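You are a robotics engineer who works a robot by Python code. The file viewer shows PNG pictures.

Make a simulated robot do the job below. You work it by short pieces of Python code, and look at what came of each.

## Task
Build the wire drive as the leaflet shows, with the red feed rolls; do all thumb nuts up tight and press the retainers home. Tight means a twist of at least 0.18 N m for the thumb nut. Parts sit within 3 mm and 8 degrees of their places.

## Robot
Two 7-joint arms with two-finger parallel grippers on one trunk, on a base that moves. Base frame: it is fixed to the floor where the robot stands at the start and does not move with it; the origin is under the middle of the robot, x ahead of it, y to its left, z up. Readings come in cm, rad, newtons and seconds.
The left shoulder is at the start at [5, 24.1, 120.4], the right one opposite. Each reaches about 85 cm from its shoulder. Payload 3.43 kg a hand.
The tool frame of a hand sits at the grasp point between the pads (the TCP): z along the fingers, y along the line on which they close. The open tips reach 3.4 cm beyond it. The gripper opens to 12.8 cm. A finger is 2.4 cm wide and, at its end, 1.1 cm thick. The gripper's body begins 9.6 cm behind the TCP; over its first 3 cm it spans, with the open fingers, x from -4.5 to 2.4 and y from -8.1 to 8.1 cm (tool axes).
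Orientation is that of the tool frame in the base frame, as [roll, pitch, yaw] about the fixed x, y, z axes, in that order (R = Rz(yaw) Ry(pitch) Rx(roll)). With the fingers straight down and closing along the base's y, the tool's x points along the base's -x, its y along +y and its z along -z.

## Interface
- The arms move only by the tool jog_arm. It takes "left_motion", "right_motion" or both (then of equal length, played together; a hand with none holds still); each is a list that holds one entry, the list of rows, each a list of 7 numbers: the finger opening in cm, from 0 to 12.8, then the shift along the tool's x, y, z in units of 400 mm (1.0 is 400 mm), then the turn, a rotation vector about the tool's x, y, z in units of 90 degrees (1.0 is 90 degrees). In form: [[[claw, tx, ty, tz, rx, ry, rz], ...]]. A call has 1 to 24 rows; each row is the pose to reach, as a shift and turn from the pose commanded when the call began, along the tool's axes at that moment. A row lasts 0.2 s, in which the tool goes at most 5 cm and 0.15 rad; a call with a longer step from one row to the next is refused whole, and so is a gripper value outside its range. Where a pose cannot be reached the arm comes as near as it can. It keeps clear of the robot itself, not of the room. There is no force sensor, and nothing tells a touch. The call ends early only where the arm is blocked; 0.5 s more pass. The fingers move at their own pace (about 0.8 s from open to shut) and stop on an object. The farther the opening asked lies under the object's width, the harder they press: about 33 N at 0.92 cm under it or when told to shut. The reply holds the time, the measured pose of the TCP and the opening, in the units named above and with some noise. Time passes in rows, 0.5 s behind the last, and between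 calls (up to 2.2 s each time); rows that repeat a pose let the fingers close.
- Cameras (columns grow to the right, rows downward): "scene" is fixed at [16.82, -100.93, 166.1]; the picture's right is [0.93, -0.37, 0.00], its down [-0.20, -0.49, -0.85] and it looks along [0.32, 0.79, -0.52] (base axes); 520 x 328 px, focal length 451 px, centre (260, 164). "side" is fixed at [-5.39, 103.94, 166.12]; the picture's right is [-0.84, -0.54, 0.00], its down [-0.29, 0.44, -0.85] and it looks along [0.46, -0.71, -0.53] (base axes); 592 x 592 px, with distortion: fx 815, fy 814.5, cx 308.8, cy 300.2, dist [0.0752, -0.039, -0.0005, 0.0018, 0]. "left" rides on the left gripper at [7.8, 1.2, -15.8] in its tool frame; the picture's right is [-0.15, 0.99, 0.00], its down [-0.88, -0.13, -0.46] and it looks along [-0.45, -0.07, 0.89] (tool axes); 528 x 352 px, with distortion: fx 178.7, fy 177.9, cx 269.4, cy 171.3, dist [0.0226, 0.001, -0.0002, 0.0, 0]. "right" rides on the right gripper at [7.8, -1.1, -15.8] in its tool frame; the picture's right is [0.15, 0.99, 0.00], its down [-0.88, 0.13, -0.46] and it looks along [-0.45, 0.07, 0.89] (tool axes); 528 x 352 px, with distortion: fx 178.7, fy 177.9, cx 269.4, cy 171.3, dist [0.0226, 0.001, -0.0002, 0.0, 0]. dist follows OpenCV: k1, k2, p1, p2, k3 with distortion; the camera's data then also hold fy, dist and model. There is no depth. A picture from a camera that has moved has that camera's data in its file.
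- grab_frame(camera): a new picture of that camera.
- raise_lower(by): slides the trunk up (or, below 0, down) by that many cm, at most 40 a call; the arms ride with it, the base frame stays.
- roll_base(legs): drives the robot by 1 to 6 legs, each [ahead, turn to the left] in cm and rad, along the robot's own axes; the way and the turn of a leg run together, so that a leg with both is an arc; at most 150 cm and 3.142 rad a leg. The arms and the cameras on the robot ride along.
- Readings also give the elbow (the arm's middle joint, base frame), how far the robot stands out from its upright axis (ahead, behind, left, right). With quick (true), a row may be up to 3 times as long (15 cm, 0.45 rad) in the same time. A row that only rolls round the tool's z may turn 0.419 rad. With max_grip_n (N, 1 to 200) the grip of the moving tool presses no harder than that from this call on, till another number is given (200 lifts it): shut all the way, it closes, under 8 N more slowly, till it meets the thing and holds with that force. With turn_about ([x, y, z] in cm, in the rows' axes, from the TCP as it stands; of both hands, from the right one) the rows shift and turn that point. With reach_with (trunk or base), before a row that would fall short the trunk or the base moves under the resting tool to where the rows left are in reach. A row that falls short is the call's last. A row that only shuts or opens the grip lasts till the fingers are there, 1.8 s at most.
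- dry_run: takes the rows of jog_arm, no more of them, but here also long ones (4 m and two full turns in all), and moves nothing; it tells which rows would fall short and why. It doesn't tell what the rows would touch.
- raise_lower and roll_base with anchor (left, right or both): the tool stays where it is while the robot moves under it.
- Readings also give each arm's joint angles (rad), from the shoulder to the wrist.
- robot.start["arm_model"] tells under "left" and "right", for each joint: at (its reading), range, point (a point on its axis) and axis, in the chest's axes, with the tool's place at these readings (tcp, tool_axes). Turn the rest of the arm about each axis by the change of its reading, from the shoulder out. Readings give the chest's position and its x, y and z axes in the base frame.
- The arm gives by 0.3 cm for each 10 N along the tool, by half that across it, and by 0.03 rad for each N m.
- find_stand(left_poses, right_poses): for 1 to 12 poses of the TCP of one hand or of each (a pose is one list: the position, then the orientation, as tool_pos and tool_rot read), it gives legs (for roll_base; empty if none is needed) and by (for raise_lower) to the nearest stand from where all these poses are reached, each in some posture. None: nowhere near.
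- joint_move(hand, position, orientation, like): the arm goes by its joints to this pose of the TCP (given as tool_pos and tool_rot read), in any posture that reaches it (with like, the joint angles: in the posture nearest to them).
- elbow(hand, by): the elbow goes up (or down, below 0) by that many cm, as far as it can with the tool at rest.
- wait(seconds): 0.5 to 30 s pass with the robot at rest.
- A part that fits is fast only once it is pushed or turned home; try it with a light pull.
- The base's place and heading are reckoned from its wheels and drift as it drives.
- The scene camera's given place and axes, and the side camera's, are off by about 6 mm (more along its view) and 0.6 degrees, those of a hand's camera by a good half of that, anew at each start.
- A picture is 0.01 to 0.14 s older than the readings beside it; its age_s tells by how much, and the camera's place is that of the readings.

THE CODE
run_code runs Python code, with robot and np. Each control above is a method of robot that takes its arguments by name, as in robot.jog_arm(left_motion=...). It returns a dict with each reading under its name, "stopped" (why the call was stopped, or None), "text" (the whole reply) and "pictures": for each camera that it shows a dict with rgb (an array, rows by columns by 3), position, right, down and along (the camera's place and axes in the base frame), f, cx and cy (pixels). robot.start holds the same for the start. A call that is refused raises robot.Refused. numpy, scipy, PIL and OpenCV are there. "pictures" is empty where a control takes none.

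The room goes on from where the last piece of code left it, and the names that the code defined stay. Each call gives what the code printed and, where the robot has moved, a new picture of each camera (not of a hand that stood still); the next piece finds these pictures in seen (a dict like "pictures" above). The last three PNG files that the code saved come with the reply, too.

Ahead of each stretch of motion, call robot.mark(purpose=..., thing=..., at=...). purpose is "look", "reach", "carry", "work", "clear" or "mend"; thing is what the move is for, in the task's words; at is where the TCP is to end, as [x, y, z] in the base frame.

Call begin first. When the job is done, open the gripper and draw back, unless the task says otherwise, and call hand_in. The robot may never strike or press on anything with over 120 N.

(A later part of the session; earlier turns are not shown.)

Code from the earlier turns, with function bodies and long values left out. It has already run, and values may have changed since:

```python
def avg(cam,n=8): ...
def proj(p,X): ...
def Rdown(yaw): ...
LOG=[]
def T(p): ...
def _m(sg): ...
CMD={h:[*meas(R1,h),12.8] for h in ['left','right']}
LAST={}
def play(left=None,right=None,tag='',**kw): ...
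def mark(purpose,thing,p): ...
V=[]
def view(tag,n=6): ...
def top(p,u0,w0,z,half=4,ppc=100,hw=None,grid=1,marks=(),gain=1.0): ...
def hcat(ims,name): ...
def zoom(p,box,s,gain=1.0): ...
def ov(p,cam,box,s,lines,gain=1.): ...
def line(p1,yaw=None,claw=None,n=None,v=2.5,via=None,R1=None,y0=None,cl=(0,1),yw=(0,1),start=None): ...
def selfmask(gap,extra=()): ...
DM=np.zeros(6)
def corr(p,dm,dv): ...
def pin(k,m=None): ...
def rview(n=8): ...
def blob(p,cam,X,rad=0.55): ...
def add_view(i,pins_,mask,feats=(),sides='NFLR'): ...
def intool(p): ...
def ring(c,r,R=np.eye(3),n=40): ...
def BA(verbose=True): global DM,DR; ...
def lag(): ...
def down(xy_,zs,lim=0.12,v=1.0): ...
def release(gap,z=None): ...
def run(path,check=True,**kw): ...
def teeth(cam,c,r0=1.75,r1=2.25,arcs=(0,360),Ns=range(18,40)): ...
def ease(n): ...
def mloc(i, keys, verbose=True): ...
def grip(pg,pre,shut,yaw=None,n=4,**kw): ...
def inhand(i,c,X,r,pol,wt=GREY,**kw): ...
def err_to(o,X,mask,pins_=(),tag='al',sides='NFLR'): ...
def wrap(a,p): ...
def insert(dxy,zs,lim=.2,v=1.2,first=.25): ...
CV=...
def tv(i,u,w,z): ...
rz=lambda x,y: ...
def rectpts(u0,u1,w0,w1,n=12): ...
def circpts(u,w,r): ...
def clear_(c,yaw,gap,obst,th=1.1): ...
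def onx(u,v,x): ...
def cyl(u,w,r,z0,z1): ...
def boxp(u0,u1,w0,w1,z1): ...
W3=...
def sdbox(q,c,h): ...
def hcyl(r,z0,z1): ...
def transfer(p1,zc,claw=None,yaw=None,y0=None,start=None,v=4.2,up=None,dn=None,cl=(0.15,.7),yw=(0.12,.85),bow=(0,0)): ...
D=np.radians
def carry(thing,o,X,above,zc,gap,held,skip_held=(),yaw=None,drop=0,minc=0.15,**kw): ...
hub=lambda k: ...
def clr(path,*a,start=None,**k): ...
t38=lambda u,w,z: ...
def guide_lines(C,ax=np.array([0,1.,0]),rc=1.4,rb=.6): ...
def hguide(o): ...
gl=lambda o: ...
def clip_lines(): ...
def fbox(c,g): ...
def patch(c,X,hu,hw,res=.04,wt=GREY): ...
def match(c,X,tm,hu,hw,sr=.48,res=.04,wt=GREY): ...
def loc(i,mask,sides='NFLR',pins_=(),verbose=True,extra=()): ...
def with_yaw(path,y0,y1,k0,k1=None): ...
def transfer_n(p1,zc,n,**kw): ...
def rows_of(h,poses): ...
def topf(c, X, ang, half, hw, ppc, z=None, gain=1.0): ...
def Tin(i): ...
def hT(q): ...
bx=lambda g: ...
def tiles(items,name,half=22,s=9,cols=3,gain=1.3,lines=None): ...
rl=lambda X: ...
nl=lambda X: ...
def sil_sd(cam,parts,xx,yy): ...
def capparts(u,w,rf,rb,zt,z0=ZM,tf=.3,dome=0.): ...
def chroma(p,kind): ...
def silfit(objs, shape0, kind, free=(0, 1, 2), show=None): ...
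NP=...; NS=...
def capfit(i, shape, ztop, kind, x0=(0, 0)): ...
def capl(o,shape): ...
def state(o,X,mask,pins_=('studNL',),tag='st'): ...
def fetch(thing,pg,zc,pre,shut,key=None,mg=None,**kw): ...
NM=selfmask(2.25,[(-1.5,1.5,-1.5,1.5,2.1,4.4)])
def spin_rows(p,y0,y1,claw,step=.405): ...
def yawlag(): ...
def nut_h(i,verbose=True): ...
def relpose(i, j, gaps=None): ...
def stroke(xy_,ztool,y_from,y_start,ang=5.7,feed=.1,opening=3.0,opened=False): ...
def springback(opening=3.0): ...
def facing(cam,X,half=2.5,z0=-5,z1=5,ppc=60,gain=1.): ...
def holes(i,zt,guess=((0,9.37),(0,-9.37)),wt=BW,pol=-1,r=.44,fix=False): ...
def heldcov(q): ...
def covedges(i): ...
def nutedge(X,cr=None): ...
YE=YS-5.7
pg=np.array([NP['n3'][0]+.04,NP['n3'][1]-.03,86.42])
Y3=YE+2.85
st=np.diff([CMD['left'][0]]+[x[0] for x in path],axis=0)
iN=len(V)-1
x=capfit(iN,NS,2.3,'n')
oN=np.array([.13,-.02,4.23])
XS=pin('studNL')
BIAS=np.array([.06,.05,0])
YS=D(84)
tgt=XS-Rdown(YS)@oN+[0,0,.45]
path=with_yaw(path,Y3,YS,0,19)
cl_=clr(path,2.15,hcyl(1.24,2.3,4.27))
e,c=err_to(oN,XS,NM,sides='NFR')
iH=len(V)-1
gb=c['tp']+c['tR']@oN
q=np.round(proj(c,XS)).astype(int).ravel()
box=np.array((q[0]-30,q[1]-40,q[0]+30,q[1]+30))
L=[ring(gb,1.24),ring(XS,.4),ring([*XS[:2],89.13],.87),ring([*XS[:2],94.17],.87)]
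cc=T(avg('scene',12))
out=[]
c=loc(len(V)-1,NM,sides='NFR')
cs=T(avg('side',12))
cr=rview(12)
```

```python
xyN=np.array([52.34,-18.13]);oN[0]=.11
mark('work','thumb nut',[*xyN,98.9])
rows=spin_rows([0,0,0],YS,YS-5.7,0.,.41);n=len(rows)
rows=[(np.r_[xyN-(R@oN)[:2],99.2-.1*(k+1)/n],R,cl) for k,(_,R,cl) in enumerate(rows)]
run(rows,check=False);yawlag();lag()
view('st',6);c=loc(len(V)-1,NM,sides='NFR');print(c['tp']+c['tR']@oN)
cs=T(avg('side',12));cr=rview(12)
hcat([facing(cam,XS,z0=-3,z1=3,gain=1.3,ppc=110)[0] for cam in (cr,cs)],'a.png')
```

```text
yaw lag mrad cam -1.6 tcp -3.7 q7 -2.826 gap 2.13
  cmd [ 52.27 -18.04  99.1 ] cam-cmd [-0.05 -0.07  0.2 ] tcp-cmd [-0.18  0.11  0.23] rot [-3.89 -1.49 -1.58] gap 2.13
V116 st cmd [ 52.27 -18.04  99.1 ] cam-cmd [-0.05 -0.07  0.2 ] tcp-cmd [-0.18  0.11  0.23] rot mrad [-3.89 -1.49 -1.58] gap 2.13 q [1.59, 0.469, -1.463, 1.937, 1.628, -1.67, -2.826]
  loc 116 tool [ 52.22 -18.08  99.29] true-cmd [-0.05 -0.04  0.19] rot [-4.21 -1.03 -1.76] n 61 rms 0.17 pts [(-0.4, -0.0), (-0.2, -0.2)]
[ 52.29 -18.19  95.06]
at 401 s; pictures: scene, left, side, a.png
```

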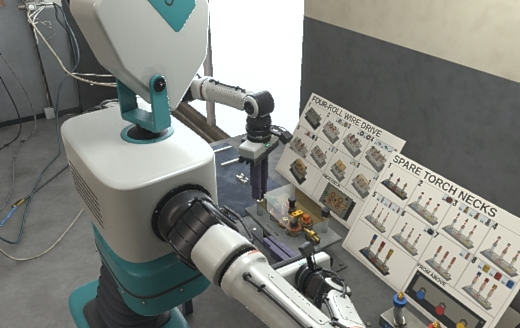

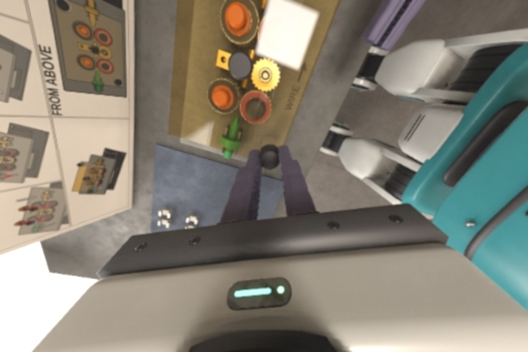

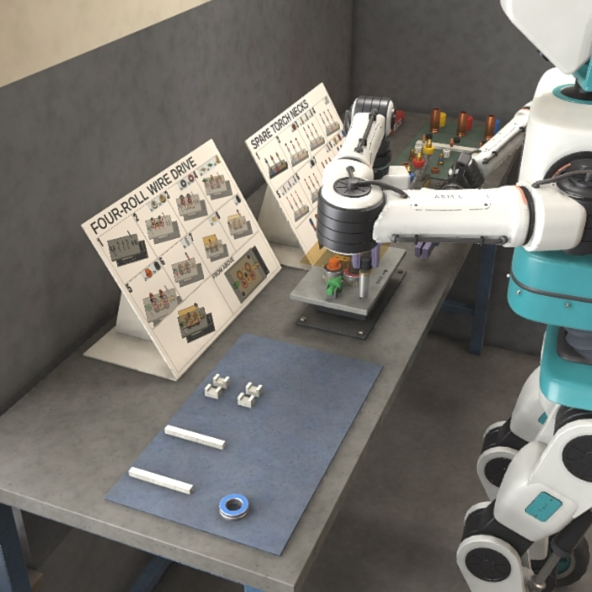

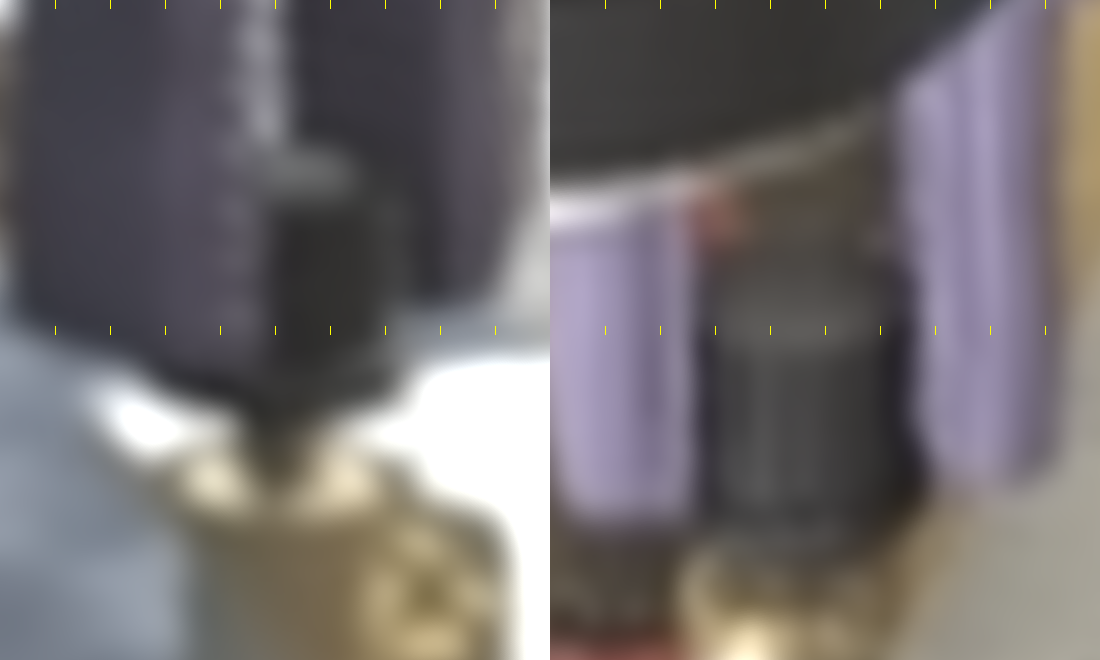

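```python
YE=YS-5.7;xyN=np.array([52.33,-18.15])
for zt,fd in ((99.25,.1),(99.14,.1),(99.03,.1),(98.94,.06)):
    l=stroke(xyN,zt,YE,YS,feed=fd);d=lag();sp=LOG[-2][1]['left_joint angles'][6]-LAST['r']['left_joint angles'][6];print('q7 span',sp,'gap before',LOG[-2][1]['left_finger_gap'])
    if l>.009: break
cs=T(avg('side',12));cr=rview(12)
hcat([facing(cam,XS,z0=-3,z1=3,gain=1.3,ppc=110)[0] for cam in (cr,cs)],'a.png')
```

```text
yaw lag mrad cam -0.1 tcp -3.7 q7 -2.824 gap 2.14
  cmd [ 52.33 -18.15  99.15] cam-cmd [-0.11  0.07 -0.  ] tcp-cmd [-0.2   0.13 -0.09] rot [ 1.51  2.36 -0.12] gap 2.14
q7 span 5.6899999999999995 gap before 2.15
   yaw lag mrad cam -1.3 tcp -4.7 q7 -2.824 gap 2.17
  cmd [ 52.33 -18.15  99.04] cam-cmd [-0.08  0.03  0.02] tcp-cmd [-0.04  0.08  0.  ] rot [ 0.08 -0.21 -1.29] gap 2.17
q7 span 5.686 gap before 2.17
   yaw lag mrad cam -0.2 tcp 0.3 q7 -2.822 gap 2.18
  cmd [ 52.33 -18.15  98.93] cam-cmd [-0.05  0.03  0.1 ] tcp-cmd [-0.12  0.05 -0.02] rot [ 0.83  1.94 -0.19] gap 2.18
q7 span 5.693 gap before 2.18
   yaw lag mrad cam 5.3 tcp 2.3 q7 -2.819 gap 2.15
  cmd [ 52.33 -18.15  98.88] cam-cmd [-0.   -0.07  0.07] tcp-cmd [-0.02 -0.02 -0.01] rot [-2.28 -1.02  5.27] gap 2.15
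q7 span 5.686999999999999 gap before 2.18
at 433 s; pictures: scene, left, side, a.png
```

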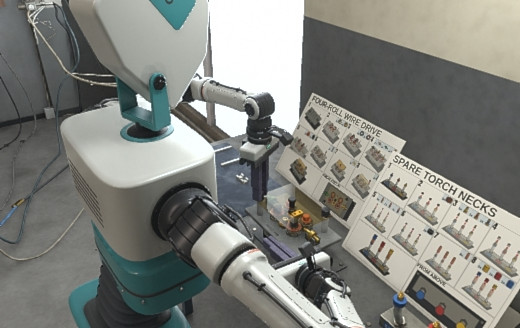

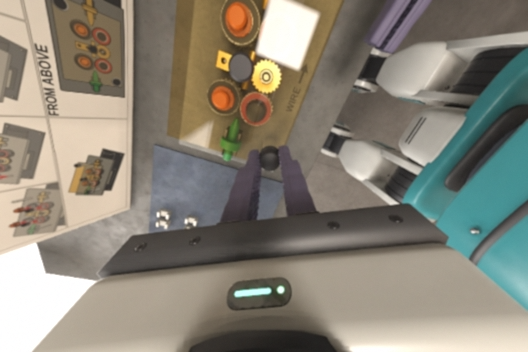

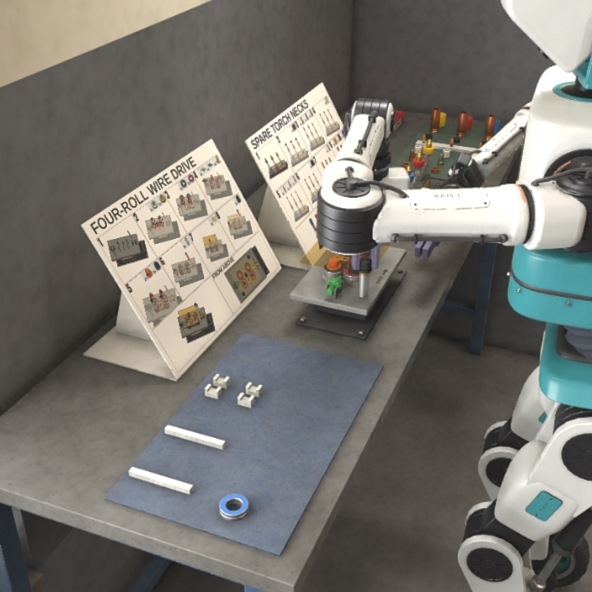

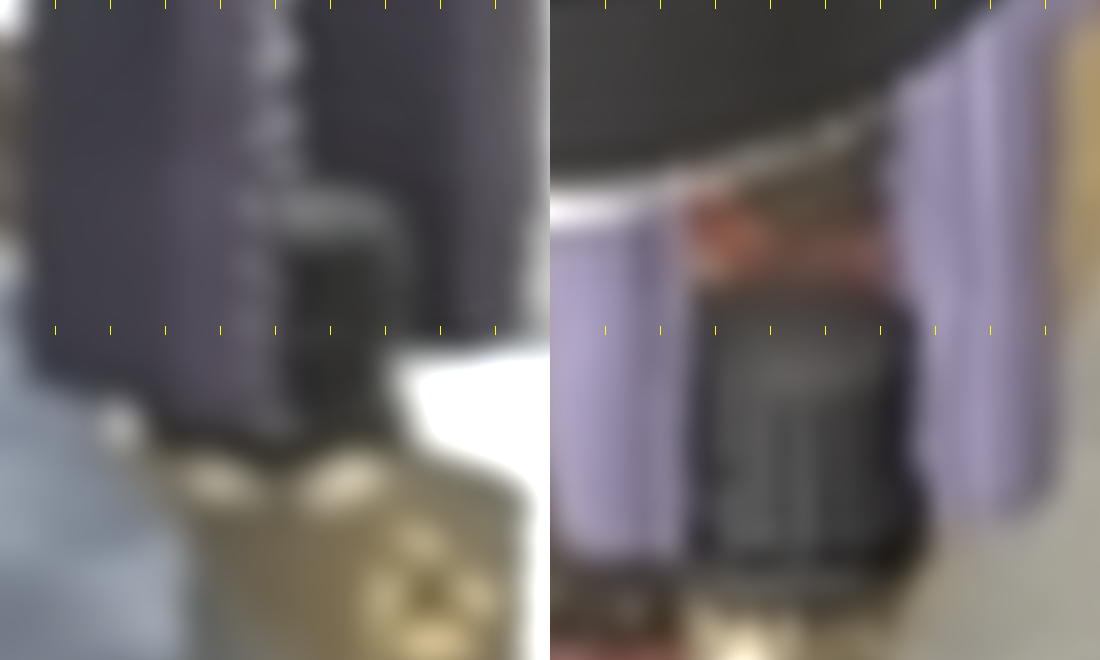

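```python
p=CMD['left'][0].copy();view('g',6);i0=len(V)-1
run(spin_rows(p,YE,YE-.08,0.,.04),check=False);ys=YE-.08
tq=springback();x=relpose(i0,len(V)-2);x=relpose(i0,len(V)-1)
```

```text
V117 g cmd [ 52.33 -18.15  98.88] cam-cmd [-0.   -0.07  0.07] tcp-cmd [-0.02 -0.02 -0.01] rot mrad [-2.28 -1.02  5.27] gap 2.15 q [1.574, 0.464, -1.471, 1.934, 1.611, -1.662, -2.819]
V118 loaded cmd [ 52.33 -18.15  98.88] cam-cmd [-0.14 -0.02  0.08] tcp-cmd [-0.02 -0.02 -0.01] rot mrad [-3.77  0.14 14.11] gap 2.19 q [1.573, 0.464, -1.47, 1.934, 1.609, -1.663, -2.889]
V119 released cmd [ 52.33 -18.15  98.88] cam-cmd [-0.04  0.11  0.01] tcp-cmd [ 0.03  0.03 -0.06] rot mrad [ 1.38 -0.49  1.25] gap 2.97 q [1.573, 0.466, -1.47, 1.934, 1.607, -1.665, -2.902]
   rel 118 119 shift [ 0.06  0.12 -0.05] rot mrad [  3.41  -1.96 -16.64] 301 0.09
   spring-back q7 13 mrad, picture 16.6 mrad -> 0.55 N m
   rel 117 118 shift [-0.04  0.   -0.08] rot mrad [ -1.52  -1.89 -68.42] 268 0.19
   rel 117 119 shift [ 0.01  0.15 -0.17] rot mrad [  1.27  -5.35 -85.31] 265 0.24
at 435 s; pictures: scene, left, side
```

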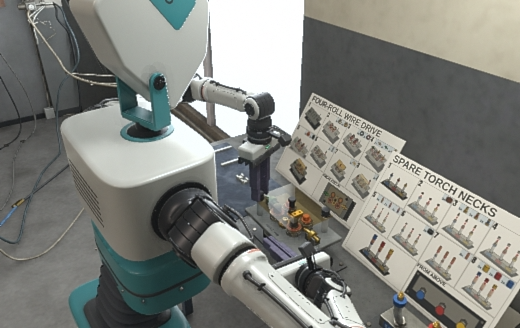

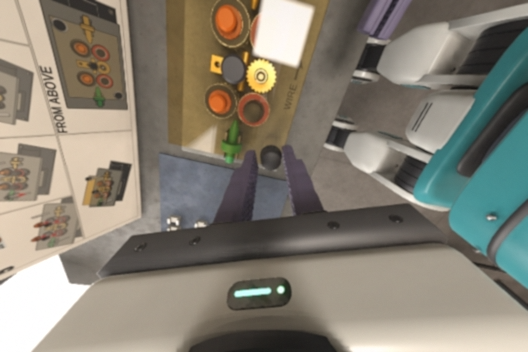

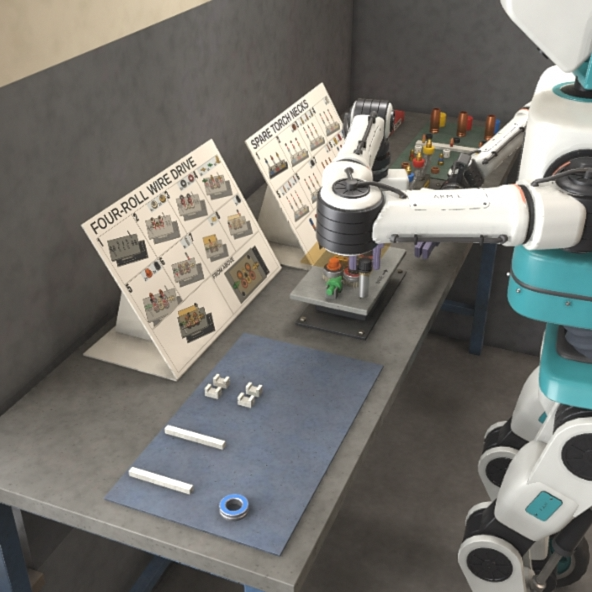

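```python
cr=rview(12);hcat([zoom(cr,(270,70,490,240),5,1.15)],'a.png')
W3['nutNLs']=cyl(52.32,-18.15,1.12,94.6,96.6)
pL=np.array([49.,-10.,110.]);n=12
p0=CMD['left'][0]
pl=line(pL,claw=7.,n=n,via=[p0+[0,0,6],p0+[0,0,11]],cl=(.25,1));pl=with_yaw(pl,ys,ys+1.4,1,n)
print(clr(pl))
r0=CMD['right'][0];print(r0,CMD['right'][1].round(2))
pR=r0+[-3,-8,7]
pr=line(pR,claw=6.,n=n,start=CMD['right'],cl=(.4,1))
print(robot.dry_run(left_motion=[rows_of('left',pl)],right_motion=[rows_of('right',pr)])['text'])
```

```text
[('nutNLs', 0.3), ('studNL', 1.04), ('cover', 1.13)]
[ 45.3  -35.21  93.21] [[ 0.02  1.    0.08]
 [ 0.2  -0.08  0.98]
 [ 0.98 -0.   -0.2 ]]
every row is in reach
at 435 s; pictures: scene, side, a.png
```

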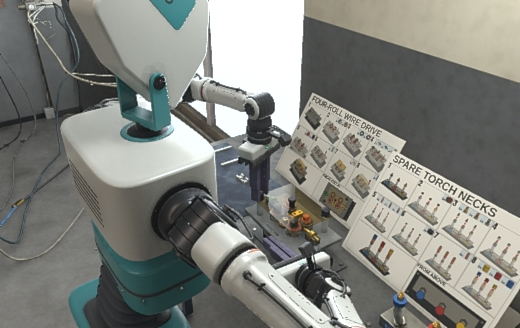

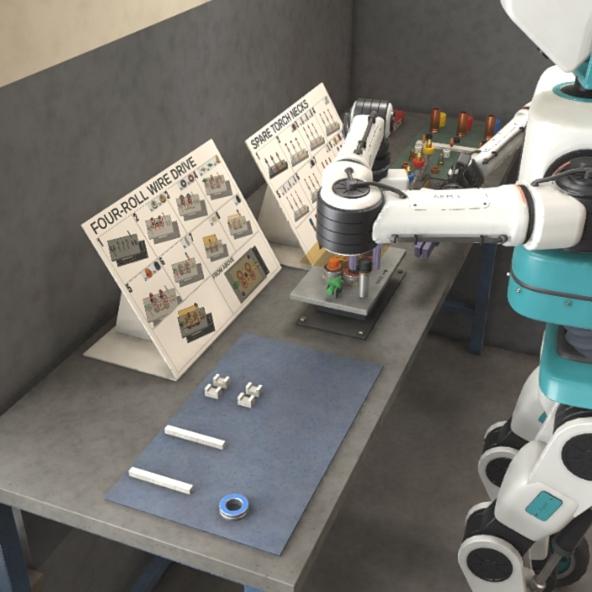

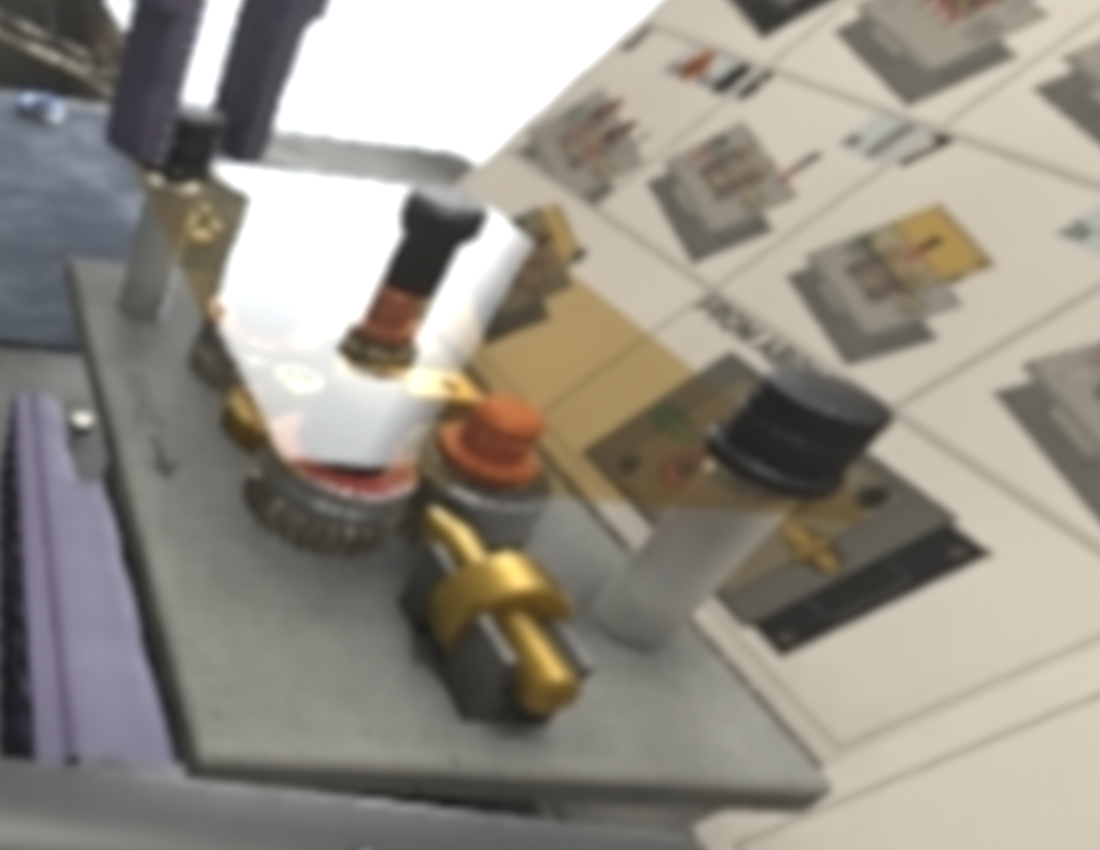

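```python
mark('clear','wire drive',pL)
r=play(left=pl,right=pr);print(r['text'])
view('final',14);iF=len(V)-1
c=loc(iF,selfmask(7.),sides='NFLR');CV[iF]=c
hcat([top(c,57.54,-25.9,92.,half=9.5,hw=14.5,ppc=42,gain=1.2,grid=0)],'a.png')
cs=T(avg('side',14));hcat([zoom(cs,(285,195,425,345),7,1.15)],'b.png')
cr=T(avg('right',12));hcat([zoom(cr,(230,70,450,240),5,1.15)],'c.png')
```

```text
t: 438.2
left_tool_pos: [50.08, -0.76, 110.03]
left_tool_rot: [3.139, 0.002, 0.412]
left_finger_gap: 6.99
left_joint angles: [1.922, 0.733, -1.464, 2.042, 1.967, -1.747, -1.614]
left_elbow: [35.43, 24.99, 127.41]
right_tool_pos: [49.51, -34.73, 100.33]
right_tool_rot: [-3.139, -1.37, 1.674]
right_finger_gap: 6.27
right_joint angles: [0.644, 1.737, -1.307, 2.293, -0.044, 0.777, -2.19]
right_elbow: [35.15, -76.58, 121.61]
left joints allow a turn about the tool's z of: [1.396, -5.061]
right joints allow a turn about the tool's z of: [6.109, -0.873]
trunk travel left (down, up): [-36.2, 4.0]
robot x, y, heading: [19.04, -24.01, 0.244]
stands out: [45.8, 28.0, 49.5, 61.3]
chest position: [18.77, -24.04, 119.07]
chest axes: [[0.9705, 0.2409, 0.0], [-0.2409, 0.9705, 0.0], [0.0, 0.0, 1.0]]
V120 final cmd [ 49. -10. 110.] cam-cmd [-0.07 -0.04 -0.01] tcp-cmd [0.09 0.04 0.03] rot mrad [-1.34  3.2   2.09] gap 6.99 q [1.922, 0.733, -1.464, 2.042, 1.967, -1.747, -1.614]
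Traceback (most recent call last):
  File "code144", line 4, in <module>
    c=loc(iF,selfmask(7.),sides='NFLR');CV[iF]=c
  File "code65", line 18, in loc
    c=corr(V[i],DM,dv);eo=edge_obs(c,mask,sides,band=3 if it==0 else 2);po=[(pin(k),blob(V[i],c,pin(k),0.25 if k[0]=='d' else 0.42),.4) for k in pins_];po=[x for x in po if x[1] is not None]
                          ~~~~~~~~^^^^^^^^^^^^^^^^^^^^^^^^^^^^^^^^^^^^^
  File "code27", line 30, in edge_obs
    a=proj(p,pl(X));tg=proj(p,pl(X+.1*tt))-a;tg/=np.linalg.norm(tg,axis=1)[:,None];n=np.c_[tg[:,1],-tg[:,0]];n*=np.sign(((proj(p,pl(X+.1*nn))-a)*n).sum(1))[:,None]
             ~~^^^
TypeError: 'list' object is not callable
at 438 s; pictures: scene, right, left, side
```

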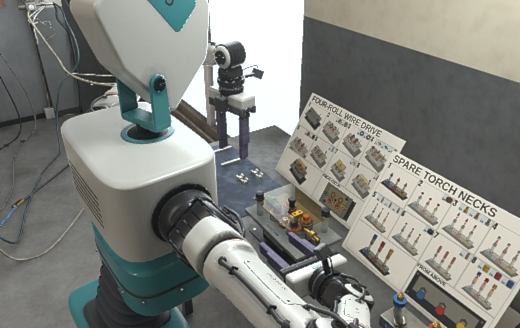

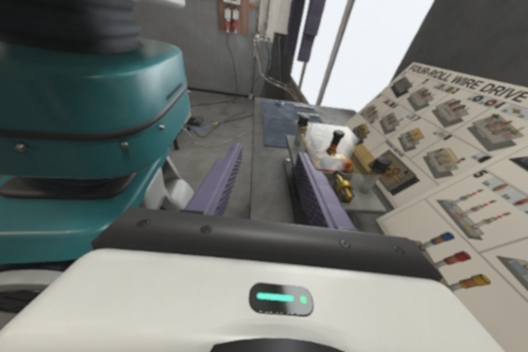

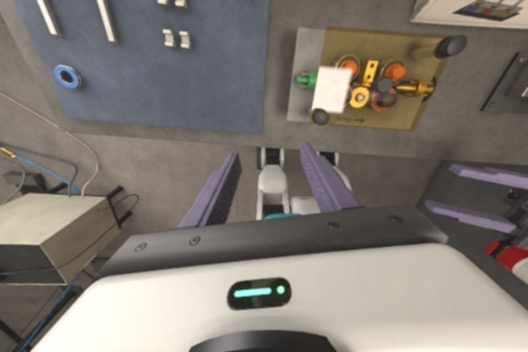

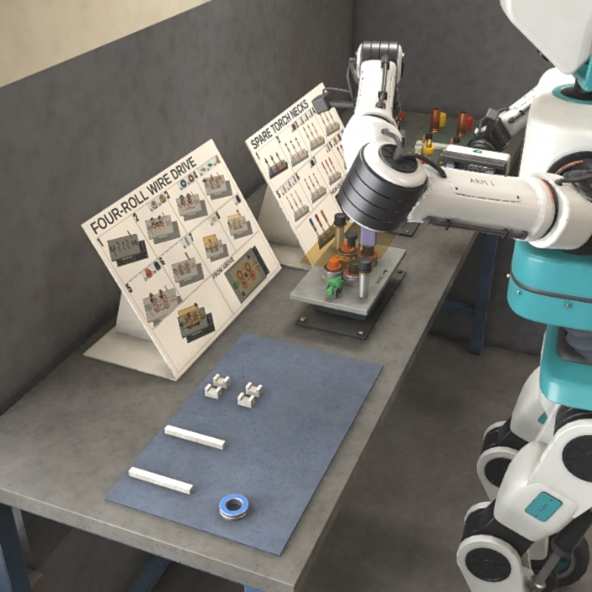

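```python
c=corr(V[iF],DM,np.zeros(6))
hcat([top(c,57.54,-25.9,92.,half=9.5,hw=15.5,ppc=40,gain=1.2,grid=0),zoom(V[119],(30,0,135,115),6.5,1.2).rotate(90,expand=True)],'a.png')
cs=T(avg('side',14));hcat([zoom(cs,(285,195,425,345),7,1.15)],'b.png')
cc=T(avg('scene',14));hcat([zoom(cc,(235,175,355,265),9,1.2)],'c.png')
```

```text
at 438 s; pictures: a.png, b.png, c.png
```

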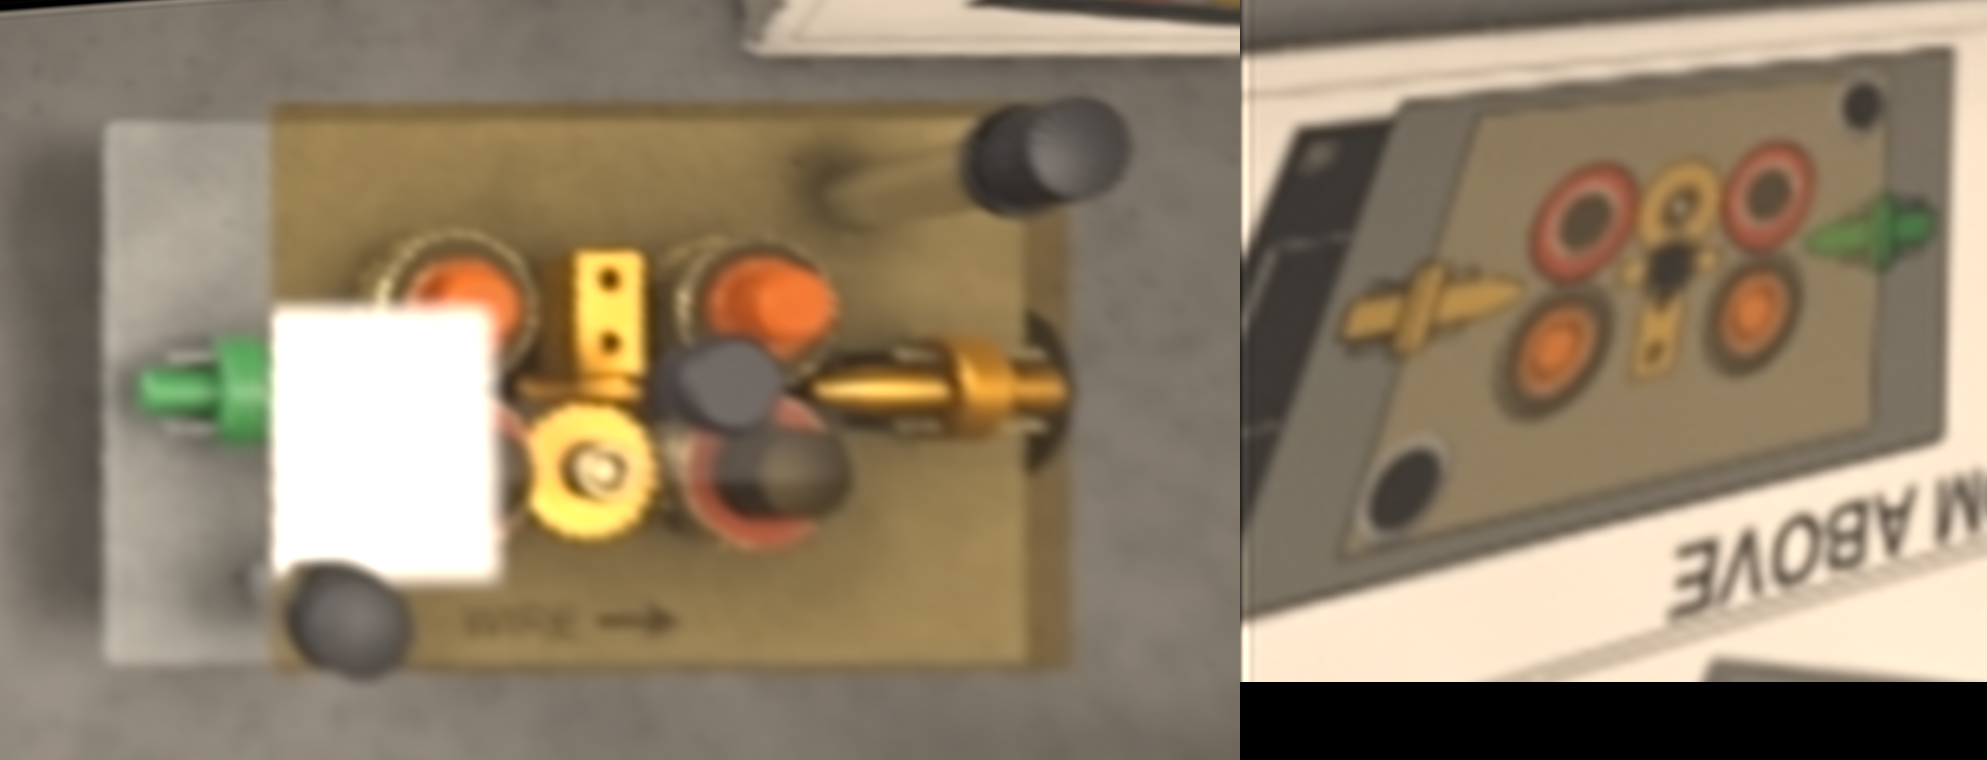

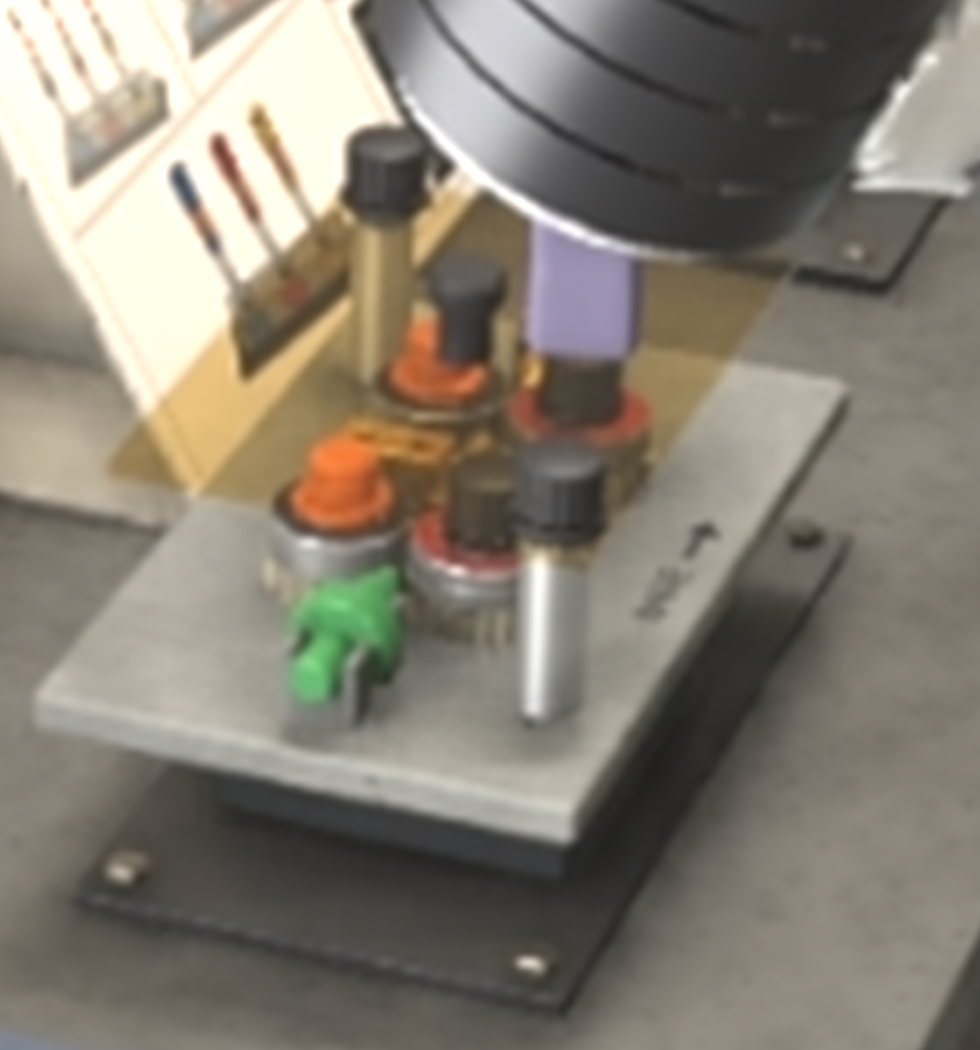

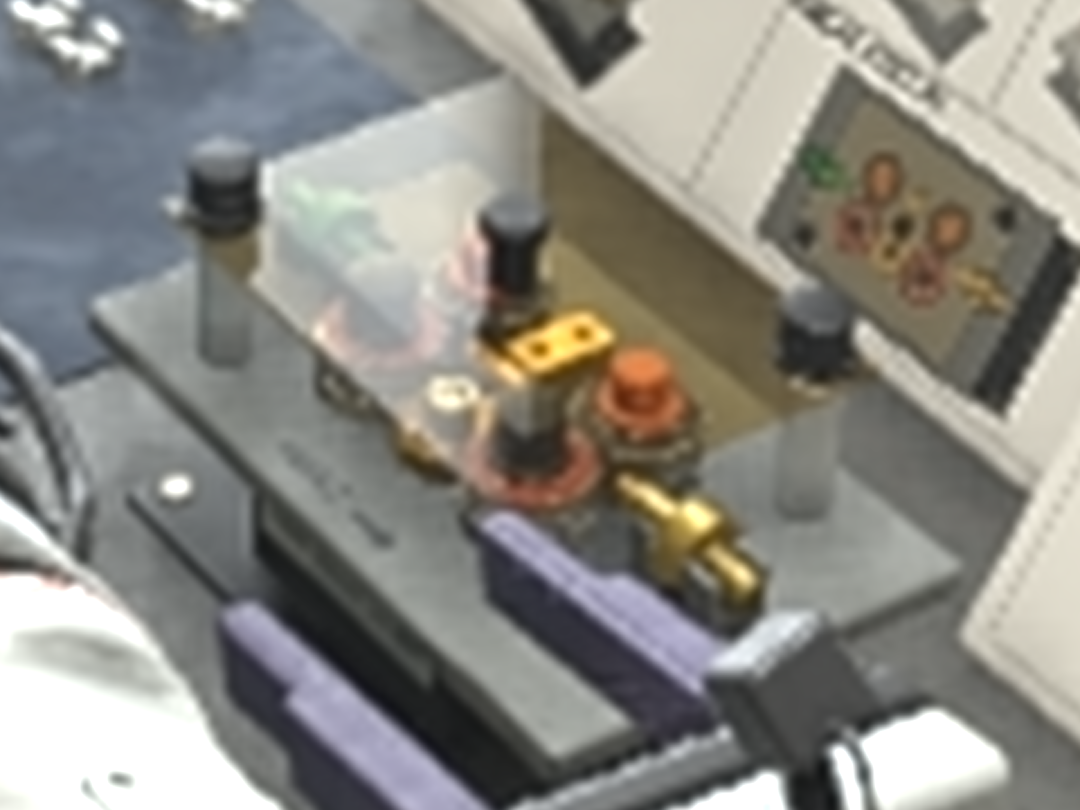

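Request:
hand_in()

```text
Handed in.
```

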